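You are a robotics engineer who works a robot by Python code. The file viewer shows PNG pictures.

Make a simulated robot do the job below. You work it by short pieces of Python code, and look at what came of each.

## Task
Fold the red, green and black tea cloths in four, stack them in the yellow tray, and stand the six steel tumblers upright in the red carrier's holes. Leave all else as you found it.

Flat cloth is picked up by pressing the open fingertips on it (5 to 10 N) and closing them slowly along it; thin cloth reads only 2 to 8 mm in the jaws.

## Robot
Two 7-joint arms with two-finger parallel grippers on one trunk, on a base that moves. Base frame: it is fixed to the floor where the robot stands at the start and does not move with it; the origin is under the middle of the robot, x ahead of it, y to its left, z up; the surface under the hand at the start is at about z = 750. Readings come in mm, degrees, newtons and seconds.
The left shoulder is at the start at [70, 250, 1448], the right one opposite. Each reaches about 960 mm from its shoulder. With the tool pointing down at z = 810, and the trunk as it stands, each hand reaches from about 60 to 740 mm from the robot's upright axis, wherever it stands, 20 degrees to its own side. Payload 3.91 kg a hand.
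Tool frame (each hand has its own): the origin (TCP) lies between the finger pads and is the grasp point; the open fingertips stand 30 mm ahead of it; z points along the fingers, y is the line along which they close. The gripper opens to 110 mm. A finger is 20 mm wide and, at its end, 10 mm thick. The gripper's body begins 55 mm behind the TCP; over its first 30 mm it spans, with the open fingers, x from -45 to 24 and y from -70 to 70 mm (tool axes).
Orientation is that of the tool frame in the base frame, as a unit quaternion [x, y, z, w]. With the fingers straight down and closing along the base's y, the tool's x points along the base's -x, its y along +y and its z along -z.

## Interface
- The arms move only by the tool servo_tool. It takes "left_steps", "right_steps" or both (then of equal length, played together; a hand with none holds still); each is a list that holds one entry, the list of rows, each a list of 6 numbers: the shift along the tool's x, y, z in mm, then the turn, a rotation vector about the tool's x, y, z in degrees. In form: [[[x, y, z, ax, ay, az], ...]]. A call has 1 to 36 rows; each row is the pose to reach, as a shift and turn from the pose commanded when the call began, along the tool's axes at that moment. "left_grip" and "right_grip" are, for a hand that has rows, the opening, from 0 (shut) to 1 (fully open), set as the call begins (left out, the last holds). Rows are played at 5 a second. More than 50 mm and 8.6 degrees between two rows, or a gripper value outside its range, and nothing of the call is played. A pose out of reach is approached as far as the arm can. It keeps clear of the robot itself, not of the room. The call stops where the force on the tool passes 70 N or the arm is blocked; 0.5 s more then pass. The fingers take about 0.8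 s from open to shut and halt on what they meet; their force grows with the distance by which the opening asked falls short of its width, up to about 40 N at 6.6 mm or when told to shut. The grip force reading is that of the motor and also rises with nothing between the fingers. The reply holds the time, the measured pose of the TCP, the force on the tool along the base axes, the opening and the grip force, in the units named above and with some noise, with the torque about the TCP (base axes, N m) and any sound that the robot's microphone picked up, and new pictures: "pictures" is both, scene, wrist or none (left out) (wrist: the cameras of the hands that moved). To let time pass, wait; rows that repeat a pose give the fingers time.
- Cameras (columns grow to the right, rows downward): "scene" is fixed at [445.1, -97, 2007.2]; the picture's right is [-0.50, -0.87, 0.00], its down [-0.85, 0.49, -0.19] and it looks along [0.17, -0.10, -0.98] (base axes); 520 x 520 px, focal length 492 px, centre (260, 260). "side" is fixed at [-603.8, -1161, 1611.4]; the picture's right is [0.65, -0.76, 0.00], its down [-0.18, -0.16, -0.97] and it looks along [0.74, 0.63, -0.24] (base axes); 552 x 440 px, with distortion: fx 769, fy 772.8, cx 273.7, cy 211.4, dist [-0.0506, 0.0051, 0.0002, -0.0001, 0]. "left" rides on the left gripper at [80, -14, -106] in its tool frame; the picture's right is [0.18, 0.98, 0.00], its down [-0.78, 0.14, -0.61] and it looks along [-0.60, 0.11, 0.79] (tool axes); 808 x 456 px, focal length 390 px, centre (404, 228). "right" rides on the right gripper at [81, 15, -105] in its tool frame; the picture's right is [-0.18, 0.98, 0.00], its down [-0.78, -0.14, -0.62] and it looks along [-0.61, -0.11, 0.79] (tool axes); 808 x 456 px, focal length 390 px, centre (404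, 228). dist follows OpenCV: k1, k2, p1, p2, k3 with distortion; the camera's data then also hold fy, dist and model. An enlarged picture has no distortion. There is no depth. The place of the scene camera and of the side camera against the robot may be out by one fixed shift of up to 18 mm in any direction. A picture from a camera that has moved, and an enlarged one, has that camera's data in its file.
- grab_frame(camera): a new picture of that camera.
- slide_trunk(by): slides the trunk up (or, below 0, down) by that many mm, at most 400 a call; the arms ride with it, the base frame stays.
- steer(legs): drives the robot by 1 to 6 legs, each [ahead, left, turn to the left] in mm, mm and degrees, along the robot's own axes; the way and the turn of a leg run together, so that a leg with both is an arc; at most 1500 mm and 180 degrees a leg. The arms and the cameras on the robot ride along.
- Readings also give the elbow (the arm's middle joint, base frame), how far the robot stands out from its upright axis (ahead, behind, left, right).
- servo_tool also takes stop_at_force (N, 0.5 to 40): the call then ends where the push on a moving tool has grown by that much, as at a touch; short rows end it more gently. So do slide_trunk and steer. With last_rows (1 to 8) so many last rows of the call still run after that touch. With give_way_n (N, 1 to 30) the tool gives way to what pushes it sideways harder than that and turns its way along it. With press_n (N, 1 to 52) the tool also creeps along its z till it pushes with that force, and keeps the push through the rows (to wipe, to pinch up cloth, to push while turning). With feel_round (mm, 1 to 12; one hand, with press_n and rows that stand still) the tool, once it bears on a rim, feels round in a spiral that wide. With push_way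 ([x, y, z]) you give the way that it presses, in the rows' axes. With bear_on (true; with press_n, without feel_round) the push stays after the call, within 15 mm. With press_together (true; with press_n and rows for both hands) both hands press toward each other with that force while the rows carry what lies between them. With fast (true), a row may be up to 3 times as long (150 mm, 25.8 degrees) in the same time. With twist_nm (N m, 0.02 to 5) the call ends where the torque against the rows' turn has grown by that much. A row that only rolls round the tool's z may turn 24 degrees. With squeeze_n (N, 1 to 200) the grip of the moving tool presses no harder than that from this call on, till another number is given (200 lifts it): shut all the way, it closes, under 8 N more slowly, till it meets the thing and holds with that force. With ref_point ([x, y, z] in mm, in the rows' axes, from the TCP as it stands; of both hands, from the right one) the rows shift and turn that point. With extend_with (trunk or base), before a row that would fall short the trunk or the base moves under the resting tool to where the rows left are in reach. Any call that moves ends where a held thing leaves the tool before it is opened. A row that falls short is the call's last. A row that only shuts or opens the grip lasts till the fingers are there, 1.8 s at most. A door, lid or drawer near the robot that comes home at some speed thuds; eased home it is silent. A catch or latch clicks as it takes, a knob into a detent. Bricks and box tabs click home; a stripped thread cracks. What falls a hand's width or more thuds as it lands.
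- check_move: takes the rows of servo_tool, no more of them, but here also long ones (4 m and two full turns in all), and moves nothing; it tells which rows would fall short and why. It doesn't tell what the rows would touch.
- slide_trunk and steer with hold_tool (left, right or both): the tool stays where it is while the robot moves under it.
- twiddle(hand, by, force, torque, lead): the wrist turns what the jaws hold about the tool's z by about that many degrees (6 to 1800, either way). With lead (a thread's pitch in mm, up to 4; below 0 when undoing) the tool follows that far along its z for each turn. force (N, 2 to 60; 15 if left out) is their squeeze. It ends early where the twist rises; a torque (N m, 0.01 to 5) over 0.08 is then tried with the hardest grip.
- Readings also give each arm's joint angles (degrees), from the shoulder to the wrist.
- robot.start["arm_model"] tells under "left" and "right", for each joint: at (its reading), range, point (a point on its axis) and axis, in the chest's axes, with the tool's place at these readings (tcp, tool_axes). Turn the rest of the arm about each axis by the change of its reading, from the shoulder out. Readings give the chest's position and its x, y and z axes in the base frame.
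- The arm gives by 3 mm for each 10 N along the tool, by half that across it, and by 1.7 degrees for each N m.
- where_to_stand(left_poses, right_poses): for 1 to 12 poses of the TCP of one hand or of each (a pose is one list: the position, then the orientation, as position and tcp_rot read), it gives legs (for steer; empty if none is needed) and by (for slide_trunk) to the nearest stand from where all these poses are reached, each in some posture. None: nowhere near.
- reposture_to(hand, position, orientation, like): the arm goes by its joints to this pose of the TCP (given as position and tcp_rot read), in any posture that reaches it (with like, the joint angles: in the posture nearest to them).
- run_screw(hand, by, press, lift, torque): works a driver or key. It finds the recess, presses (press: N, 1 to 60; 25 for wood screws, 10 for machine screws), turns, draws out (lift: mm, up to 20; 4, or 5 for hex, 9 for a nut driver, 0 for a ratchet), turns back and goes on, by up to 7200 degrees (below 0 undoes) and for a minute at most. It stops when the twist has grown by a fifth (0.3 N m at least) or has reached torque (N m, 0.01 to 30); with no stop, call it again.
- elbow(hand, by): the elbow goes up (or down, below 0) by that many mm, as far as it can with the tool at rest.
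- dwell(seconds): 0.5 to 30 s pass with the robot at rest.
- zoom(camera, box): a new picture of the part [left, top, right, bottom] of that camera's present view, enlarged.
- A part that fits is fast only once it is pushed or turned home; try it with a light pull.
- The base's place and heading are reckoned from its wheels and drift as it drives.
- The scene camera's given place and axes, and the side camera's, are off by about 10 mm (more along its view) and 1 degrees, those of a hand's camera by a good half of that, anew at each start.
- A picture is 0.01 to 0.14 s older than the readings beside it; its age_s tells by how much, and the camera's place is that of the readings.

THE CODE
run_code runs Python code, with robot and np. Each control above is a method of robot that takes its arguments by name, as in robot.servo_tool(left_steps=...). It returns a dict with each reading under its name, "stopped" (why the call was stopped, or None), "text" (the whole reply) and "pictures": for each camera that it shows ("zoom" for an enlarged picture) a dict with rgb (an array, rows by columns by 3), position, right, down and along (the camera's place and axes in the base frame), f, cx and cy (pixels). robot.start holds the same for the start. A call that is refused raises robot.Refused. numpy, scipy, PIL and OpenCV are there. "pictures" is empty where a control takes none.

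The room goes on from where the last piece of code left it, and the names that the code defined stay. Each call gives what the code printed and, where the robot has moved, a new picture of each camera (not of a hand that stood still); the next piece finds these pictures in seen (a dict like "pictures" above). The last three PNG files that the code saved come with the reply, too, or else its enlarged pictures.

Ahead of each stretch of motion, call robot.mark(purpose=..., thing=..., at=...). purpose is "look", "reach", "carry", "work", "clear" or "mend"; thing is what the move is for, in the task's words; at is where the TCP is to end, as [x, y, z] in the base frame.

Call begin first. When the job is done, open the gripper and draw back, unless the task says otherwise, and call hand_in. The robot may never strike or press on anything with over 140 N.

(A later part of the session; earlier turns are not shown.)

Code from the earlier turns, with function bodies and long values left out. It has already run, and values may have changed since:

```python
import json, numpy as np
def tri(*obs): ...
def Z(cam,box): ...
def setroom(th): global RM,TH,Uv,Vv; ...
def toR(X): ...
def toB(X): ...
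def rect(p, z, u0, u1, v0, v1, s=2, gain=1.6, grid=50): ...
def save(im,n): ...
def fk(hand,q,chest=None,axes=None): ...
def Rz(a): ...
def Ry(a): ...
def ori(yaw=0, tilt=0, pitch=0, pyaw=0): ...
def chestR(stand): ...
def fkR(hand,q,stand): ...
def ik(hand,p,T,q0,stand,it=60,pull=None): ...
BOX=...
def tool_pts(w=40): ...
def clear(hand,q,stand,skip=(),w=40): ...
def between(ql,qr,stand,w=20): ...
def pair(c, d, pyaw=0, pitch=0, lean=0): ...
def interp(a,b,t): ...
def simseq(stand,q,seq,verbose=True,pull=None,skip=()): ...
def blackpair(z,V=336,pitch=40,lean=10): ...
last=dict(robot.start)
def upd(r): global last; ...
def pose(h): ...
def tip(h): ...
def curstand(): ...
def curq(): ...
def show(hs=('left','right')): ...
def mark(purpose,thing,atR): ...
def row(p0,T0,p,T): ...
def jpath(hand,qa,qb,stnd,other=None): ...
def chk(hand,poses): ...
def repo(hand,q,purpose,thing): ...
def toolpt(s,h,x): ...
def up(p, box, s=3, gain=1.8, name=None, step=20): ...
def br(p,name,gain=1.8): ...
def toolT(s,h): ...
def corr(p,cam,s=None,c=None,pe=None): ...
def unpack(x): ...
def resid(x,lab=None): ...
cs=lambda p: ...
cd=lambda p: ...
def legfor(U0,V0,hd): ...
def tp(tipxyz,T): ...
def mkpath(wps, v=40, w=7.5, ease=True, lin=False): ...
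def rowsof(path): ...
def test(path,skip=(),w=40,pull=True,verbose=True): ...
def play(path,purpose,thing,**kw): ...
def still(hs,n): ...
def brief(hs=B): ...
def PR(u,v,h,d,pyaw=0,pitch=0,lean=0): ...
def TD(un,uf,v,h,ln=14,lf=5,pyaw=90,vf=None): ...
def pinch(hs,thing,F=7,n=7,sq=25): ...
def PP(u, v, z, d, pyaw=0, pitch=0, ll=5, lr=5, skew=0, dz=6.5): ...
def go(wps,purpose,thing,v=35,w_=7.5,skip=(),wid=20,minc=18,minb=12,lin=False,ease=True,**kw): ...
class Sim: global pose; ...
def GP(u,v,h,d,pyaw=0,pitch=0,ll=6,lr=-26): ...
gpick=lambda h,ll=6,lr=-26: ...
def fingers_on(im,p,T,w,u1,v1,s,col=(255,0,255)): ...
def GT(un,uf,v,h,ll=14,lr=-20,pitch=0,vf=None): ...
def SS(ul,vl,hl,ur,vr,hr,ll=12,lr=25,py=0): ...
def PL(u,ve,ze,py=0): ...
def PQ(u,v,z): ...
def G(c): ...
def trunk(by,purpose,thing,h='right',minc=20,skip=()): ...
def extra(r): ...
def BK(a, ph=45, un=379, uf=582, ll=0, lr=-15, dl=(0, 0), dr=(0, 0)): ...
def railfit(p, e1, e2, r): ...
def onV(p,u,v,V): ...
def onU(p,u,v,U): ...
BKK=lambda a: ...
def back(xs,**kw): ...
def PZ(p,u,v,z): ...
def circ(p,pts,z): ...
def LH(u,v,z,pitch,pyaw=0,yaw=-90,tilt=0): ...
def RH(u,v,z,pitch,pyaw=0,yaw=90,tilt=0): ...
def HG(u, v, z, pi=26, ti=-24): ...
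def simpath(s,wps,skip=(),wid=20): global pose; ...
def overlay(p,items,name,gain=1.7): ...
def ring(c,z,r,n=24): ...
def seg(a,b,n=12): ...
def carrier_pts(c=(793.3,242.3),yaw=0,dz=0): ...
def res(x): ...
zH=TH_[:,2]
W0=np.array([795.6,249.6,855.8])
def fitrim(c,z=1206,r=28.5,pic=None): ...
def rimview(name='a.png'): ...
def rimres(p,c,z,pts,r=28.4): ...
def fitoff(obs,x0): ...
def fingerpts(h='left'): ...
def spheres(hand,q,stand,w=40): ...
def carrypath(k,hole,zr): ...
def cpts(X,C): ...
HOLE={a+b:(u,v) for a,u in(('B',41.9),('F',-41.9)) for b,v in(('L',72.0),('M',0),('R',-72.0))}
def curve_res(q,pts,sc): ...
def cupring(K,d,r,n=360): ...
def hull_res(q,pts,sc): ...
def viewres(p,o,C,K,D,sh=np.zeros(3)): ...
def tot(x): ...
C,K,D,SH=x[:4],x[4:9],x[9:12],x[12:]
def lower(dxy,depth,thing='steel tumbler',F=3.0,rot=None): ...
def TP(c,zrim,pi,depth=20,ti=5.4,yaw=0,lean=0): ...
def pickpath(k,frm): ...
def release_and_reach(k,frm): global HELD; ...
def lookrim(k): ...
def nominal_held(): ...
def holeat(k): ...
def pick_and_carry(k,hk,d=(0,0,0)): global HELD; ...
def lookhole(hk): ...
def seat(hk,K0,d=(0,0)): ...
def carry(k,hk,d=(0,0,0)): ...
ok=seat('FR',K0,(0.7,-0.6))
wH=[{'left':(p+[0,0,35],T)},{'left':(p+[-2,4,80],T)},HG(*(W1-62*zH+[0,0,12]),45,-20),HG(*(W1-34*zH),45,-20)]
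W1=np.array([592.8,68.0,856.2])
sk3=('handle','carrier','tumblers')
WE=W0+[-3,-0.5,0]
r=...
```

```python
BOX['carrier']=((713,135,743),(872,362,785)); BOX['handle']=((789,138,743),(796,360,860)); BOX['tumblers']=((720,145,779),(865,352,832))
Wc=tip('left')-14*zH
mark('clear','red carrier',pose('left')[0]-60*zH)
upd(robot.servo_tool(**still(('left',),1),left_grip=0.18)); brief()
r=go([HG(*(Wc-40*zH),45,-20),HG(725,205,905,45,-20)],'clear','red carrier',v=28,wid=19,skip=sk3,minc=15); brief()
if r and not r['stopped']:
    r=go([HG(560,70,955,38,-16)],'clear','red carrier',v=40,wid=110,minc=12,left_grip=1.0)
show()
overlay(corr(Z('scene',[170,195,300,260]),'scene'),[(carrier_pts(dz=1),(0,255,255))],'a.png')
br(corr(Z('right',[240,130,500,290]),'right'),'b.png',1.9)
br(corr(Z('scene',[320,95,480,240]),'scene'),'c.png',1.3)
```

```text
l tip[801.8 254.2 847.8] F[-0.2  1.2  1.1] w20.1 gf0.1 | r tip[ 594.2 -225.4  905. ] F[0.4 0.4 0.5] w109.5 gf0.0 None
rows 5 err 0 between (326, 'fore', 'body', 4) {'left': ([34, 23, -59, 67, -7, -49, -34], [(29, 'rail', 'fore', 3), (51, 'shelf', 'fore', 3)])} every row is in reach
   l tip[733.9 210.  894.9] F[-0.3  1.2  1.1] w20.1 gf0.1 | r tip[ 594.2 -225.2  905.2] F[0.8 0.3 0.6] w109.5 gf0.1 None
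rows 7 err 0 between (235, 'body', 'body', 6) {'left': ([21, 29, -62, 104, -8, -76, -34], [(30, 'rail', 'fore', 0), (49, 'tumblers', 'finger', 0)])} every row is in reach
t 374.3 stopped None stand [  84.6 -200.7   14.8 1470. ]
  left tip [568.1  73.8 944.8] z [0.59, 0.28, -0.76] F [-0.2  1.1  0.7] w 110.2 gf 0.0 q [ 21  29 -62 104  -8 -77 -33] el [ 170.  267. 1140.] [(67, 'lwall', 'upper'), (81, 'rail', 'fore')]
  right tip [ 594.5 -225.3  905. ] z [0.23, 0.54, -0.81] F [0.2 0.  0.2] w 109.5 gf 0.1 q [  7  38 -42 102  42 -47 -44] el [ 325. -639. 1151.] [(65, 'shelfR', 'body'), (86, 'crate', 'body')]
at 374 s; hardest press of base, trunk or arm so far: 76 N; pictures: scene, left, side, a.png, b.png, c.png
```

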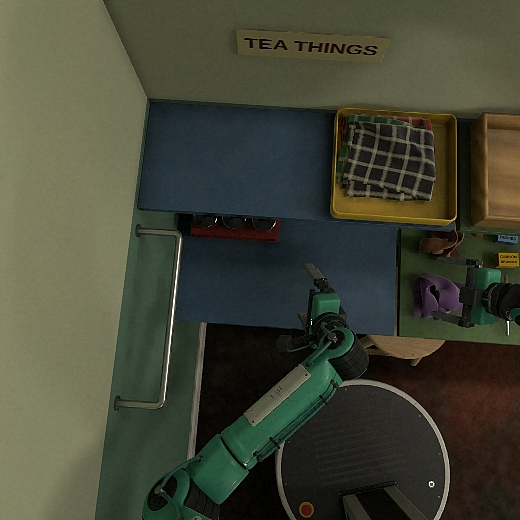

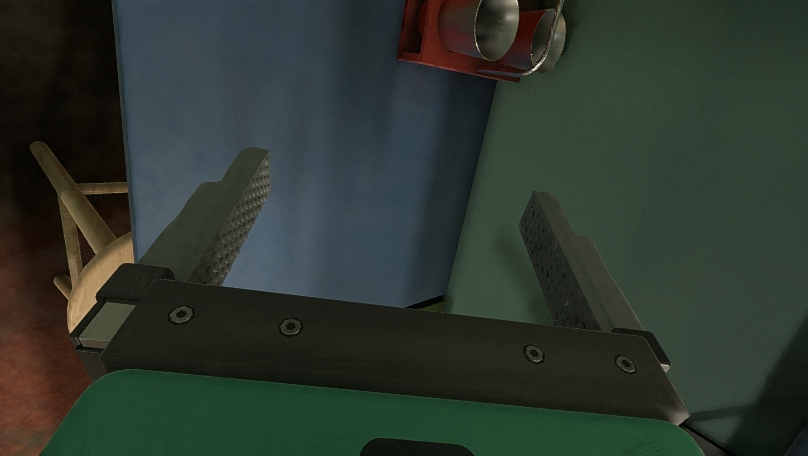

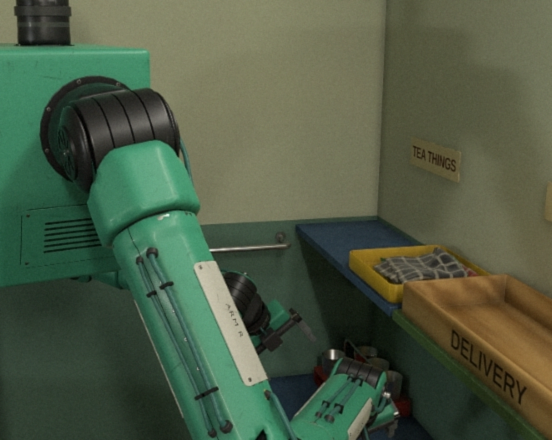

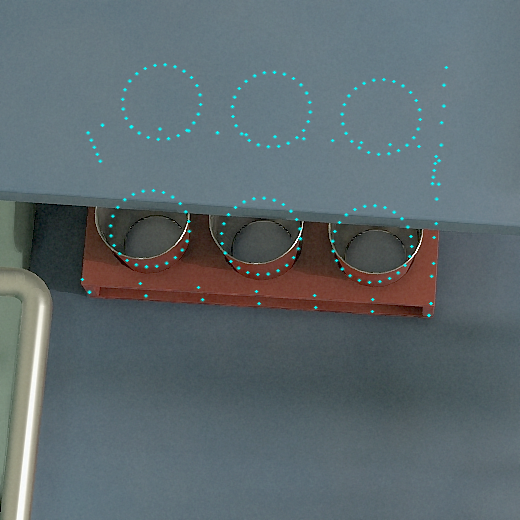

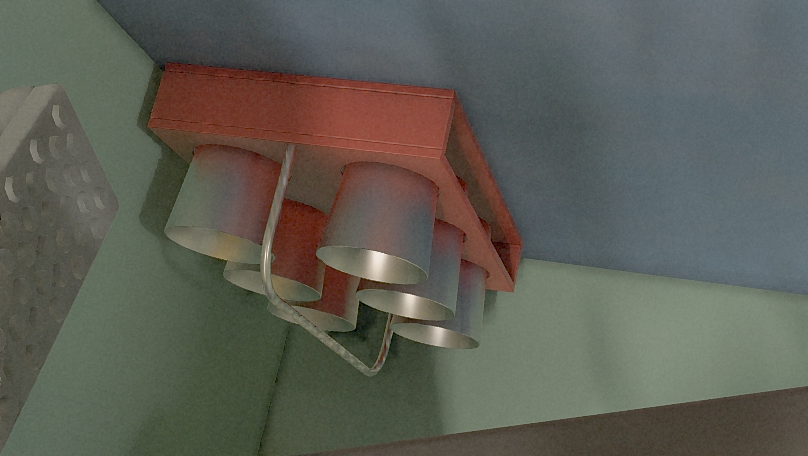

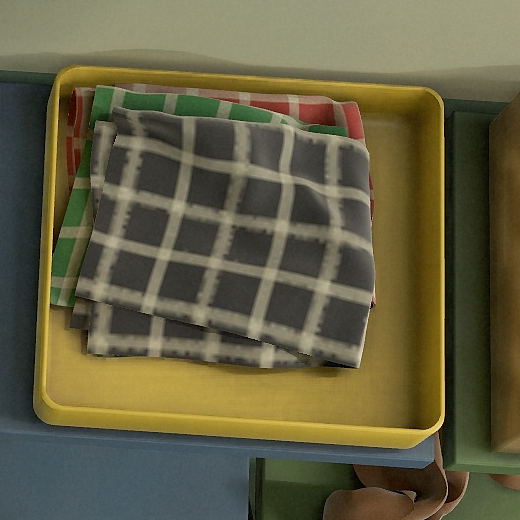

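```python
a=robot.start['pictures']; n1=robot.grab_frame(camera='scene')['pictures']['scene']['rgb']; n2=robot.grab_frame(camera='side')['pictures']['side']['rgb']
g=lambda im:np.clip(255*(im/255.)**(1/1.4),0,255).astype(np.uint8)
save(np.hstack([g(a['scene']['rgb']),g(n1)]),'a.png'); save(np.hstack([g(a['side']['rgb']),g(n2)]),'b.png')
br(Z('side',[335,235,485,325]),'c.png',1.4)
print(last['text'][-600:])
```

```text
t_wrist_force: [0.2, -0.1, 0.2]
right_moment: [-0.01, 0.05, 0.04]
right_width: 109.5
right_gripper_force: 0.1
right_joint angles: [7.1, 38.0, -41.6, 102.5, 42.4, -46.9, -43.9]
right_elbow: [-91.0, -711.0, 1151.1]
left joints allow a turn about the tool's z of: [200.0, -160.0]
trunk travel left (down, up): [-905.0, 35.0]
robot x, y, heading: [-46.9, -208.7, -19.3]
stands out: [600.0, 290.0, 510.0, 570.0]
chest position: [-43.2, -213.5, 1470.0]
chest axes: [[0.9429, -0.333, -0.0027], [0.333, 0.9429, 0.0003], [0.0025, -0.0012, 1.0]]
hardest press of base, trunk or arm so far: 76 N
stops so far: 1
at 374 s; hardest press of base, trunk or arm so far: 76 N; pictures: a.png, b.png, c.png
```

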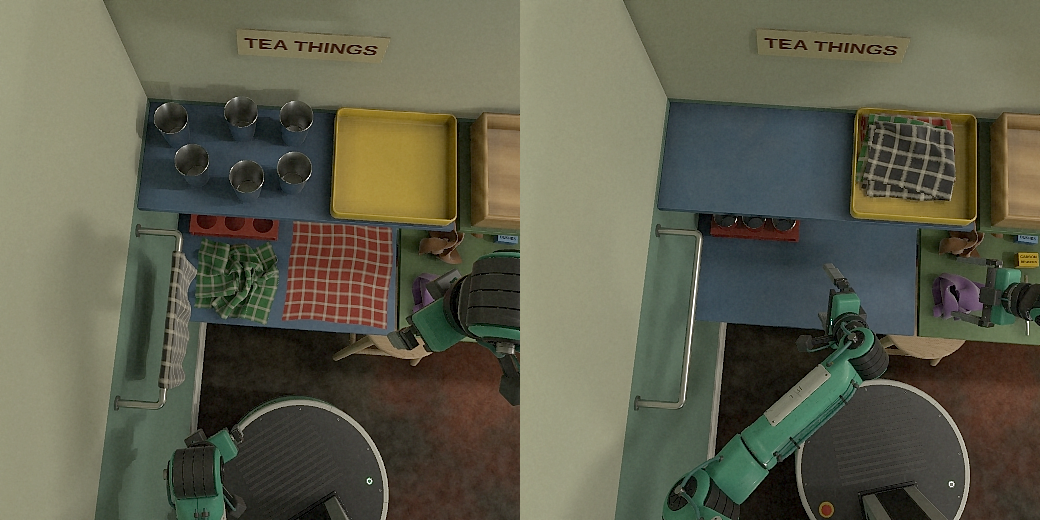

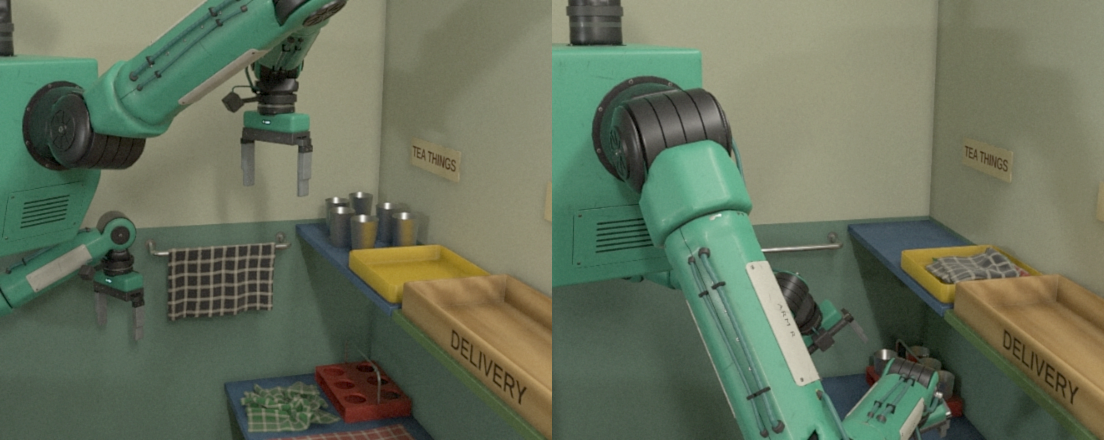

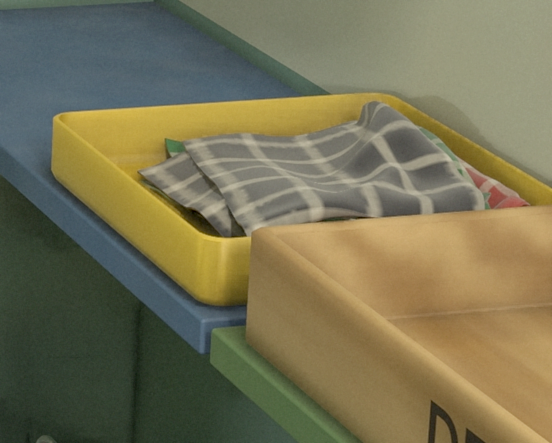

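Request:
hand_in()

```text
Handed in.
```

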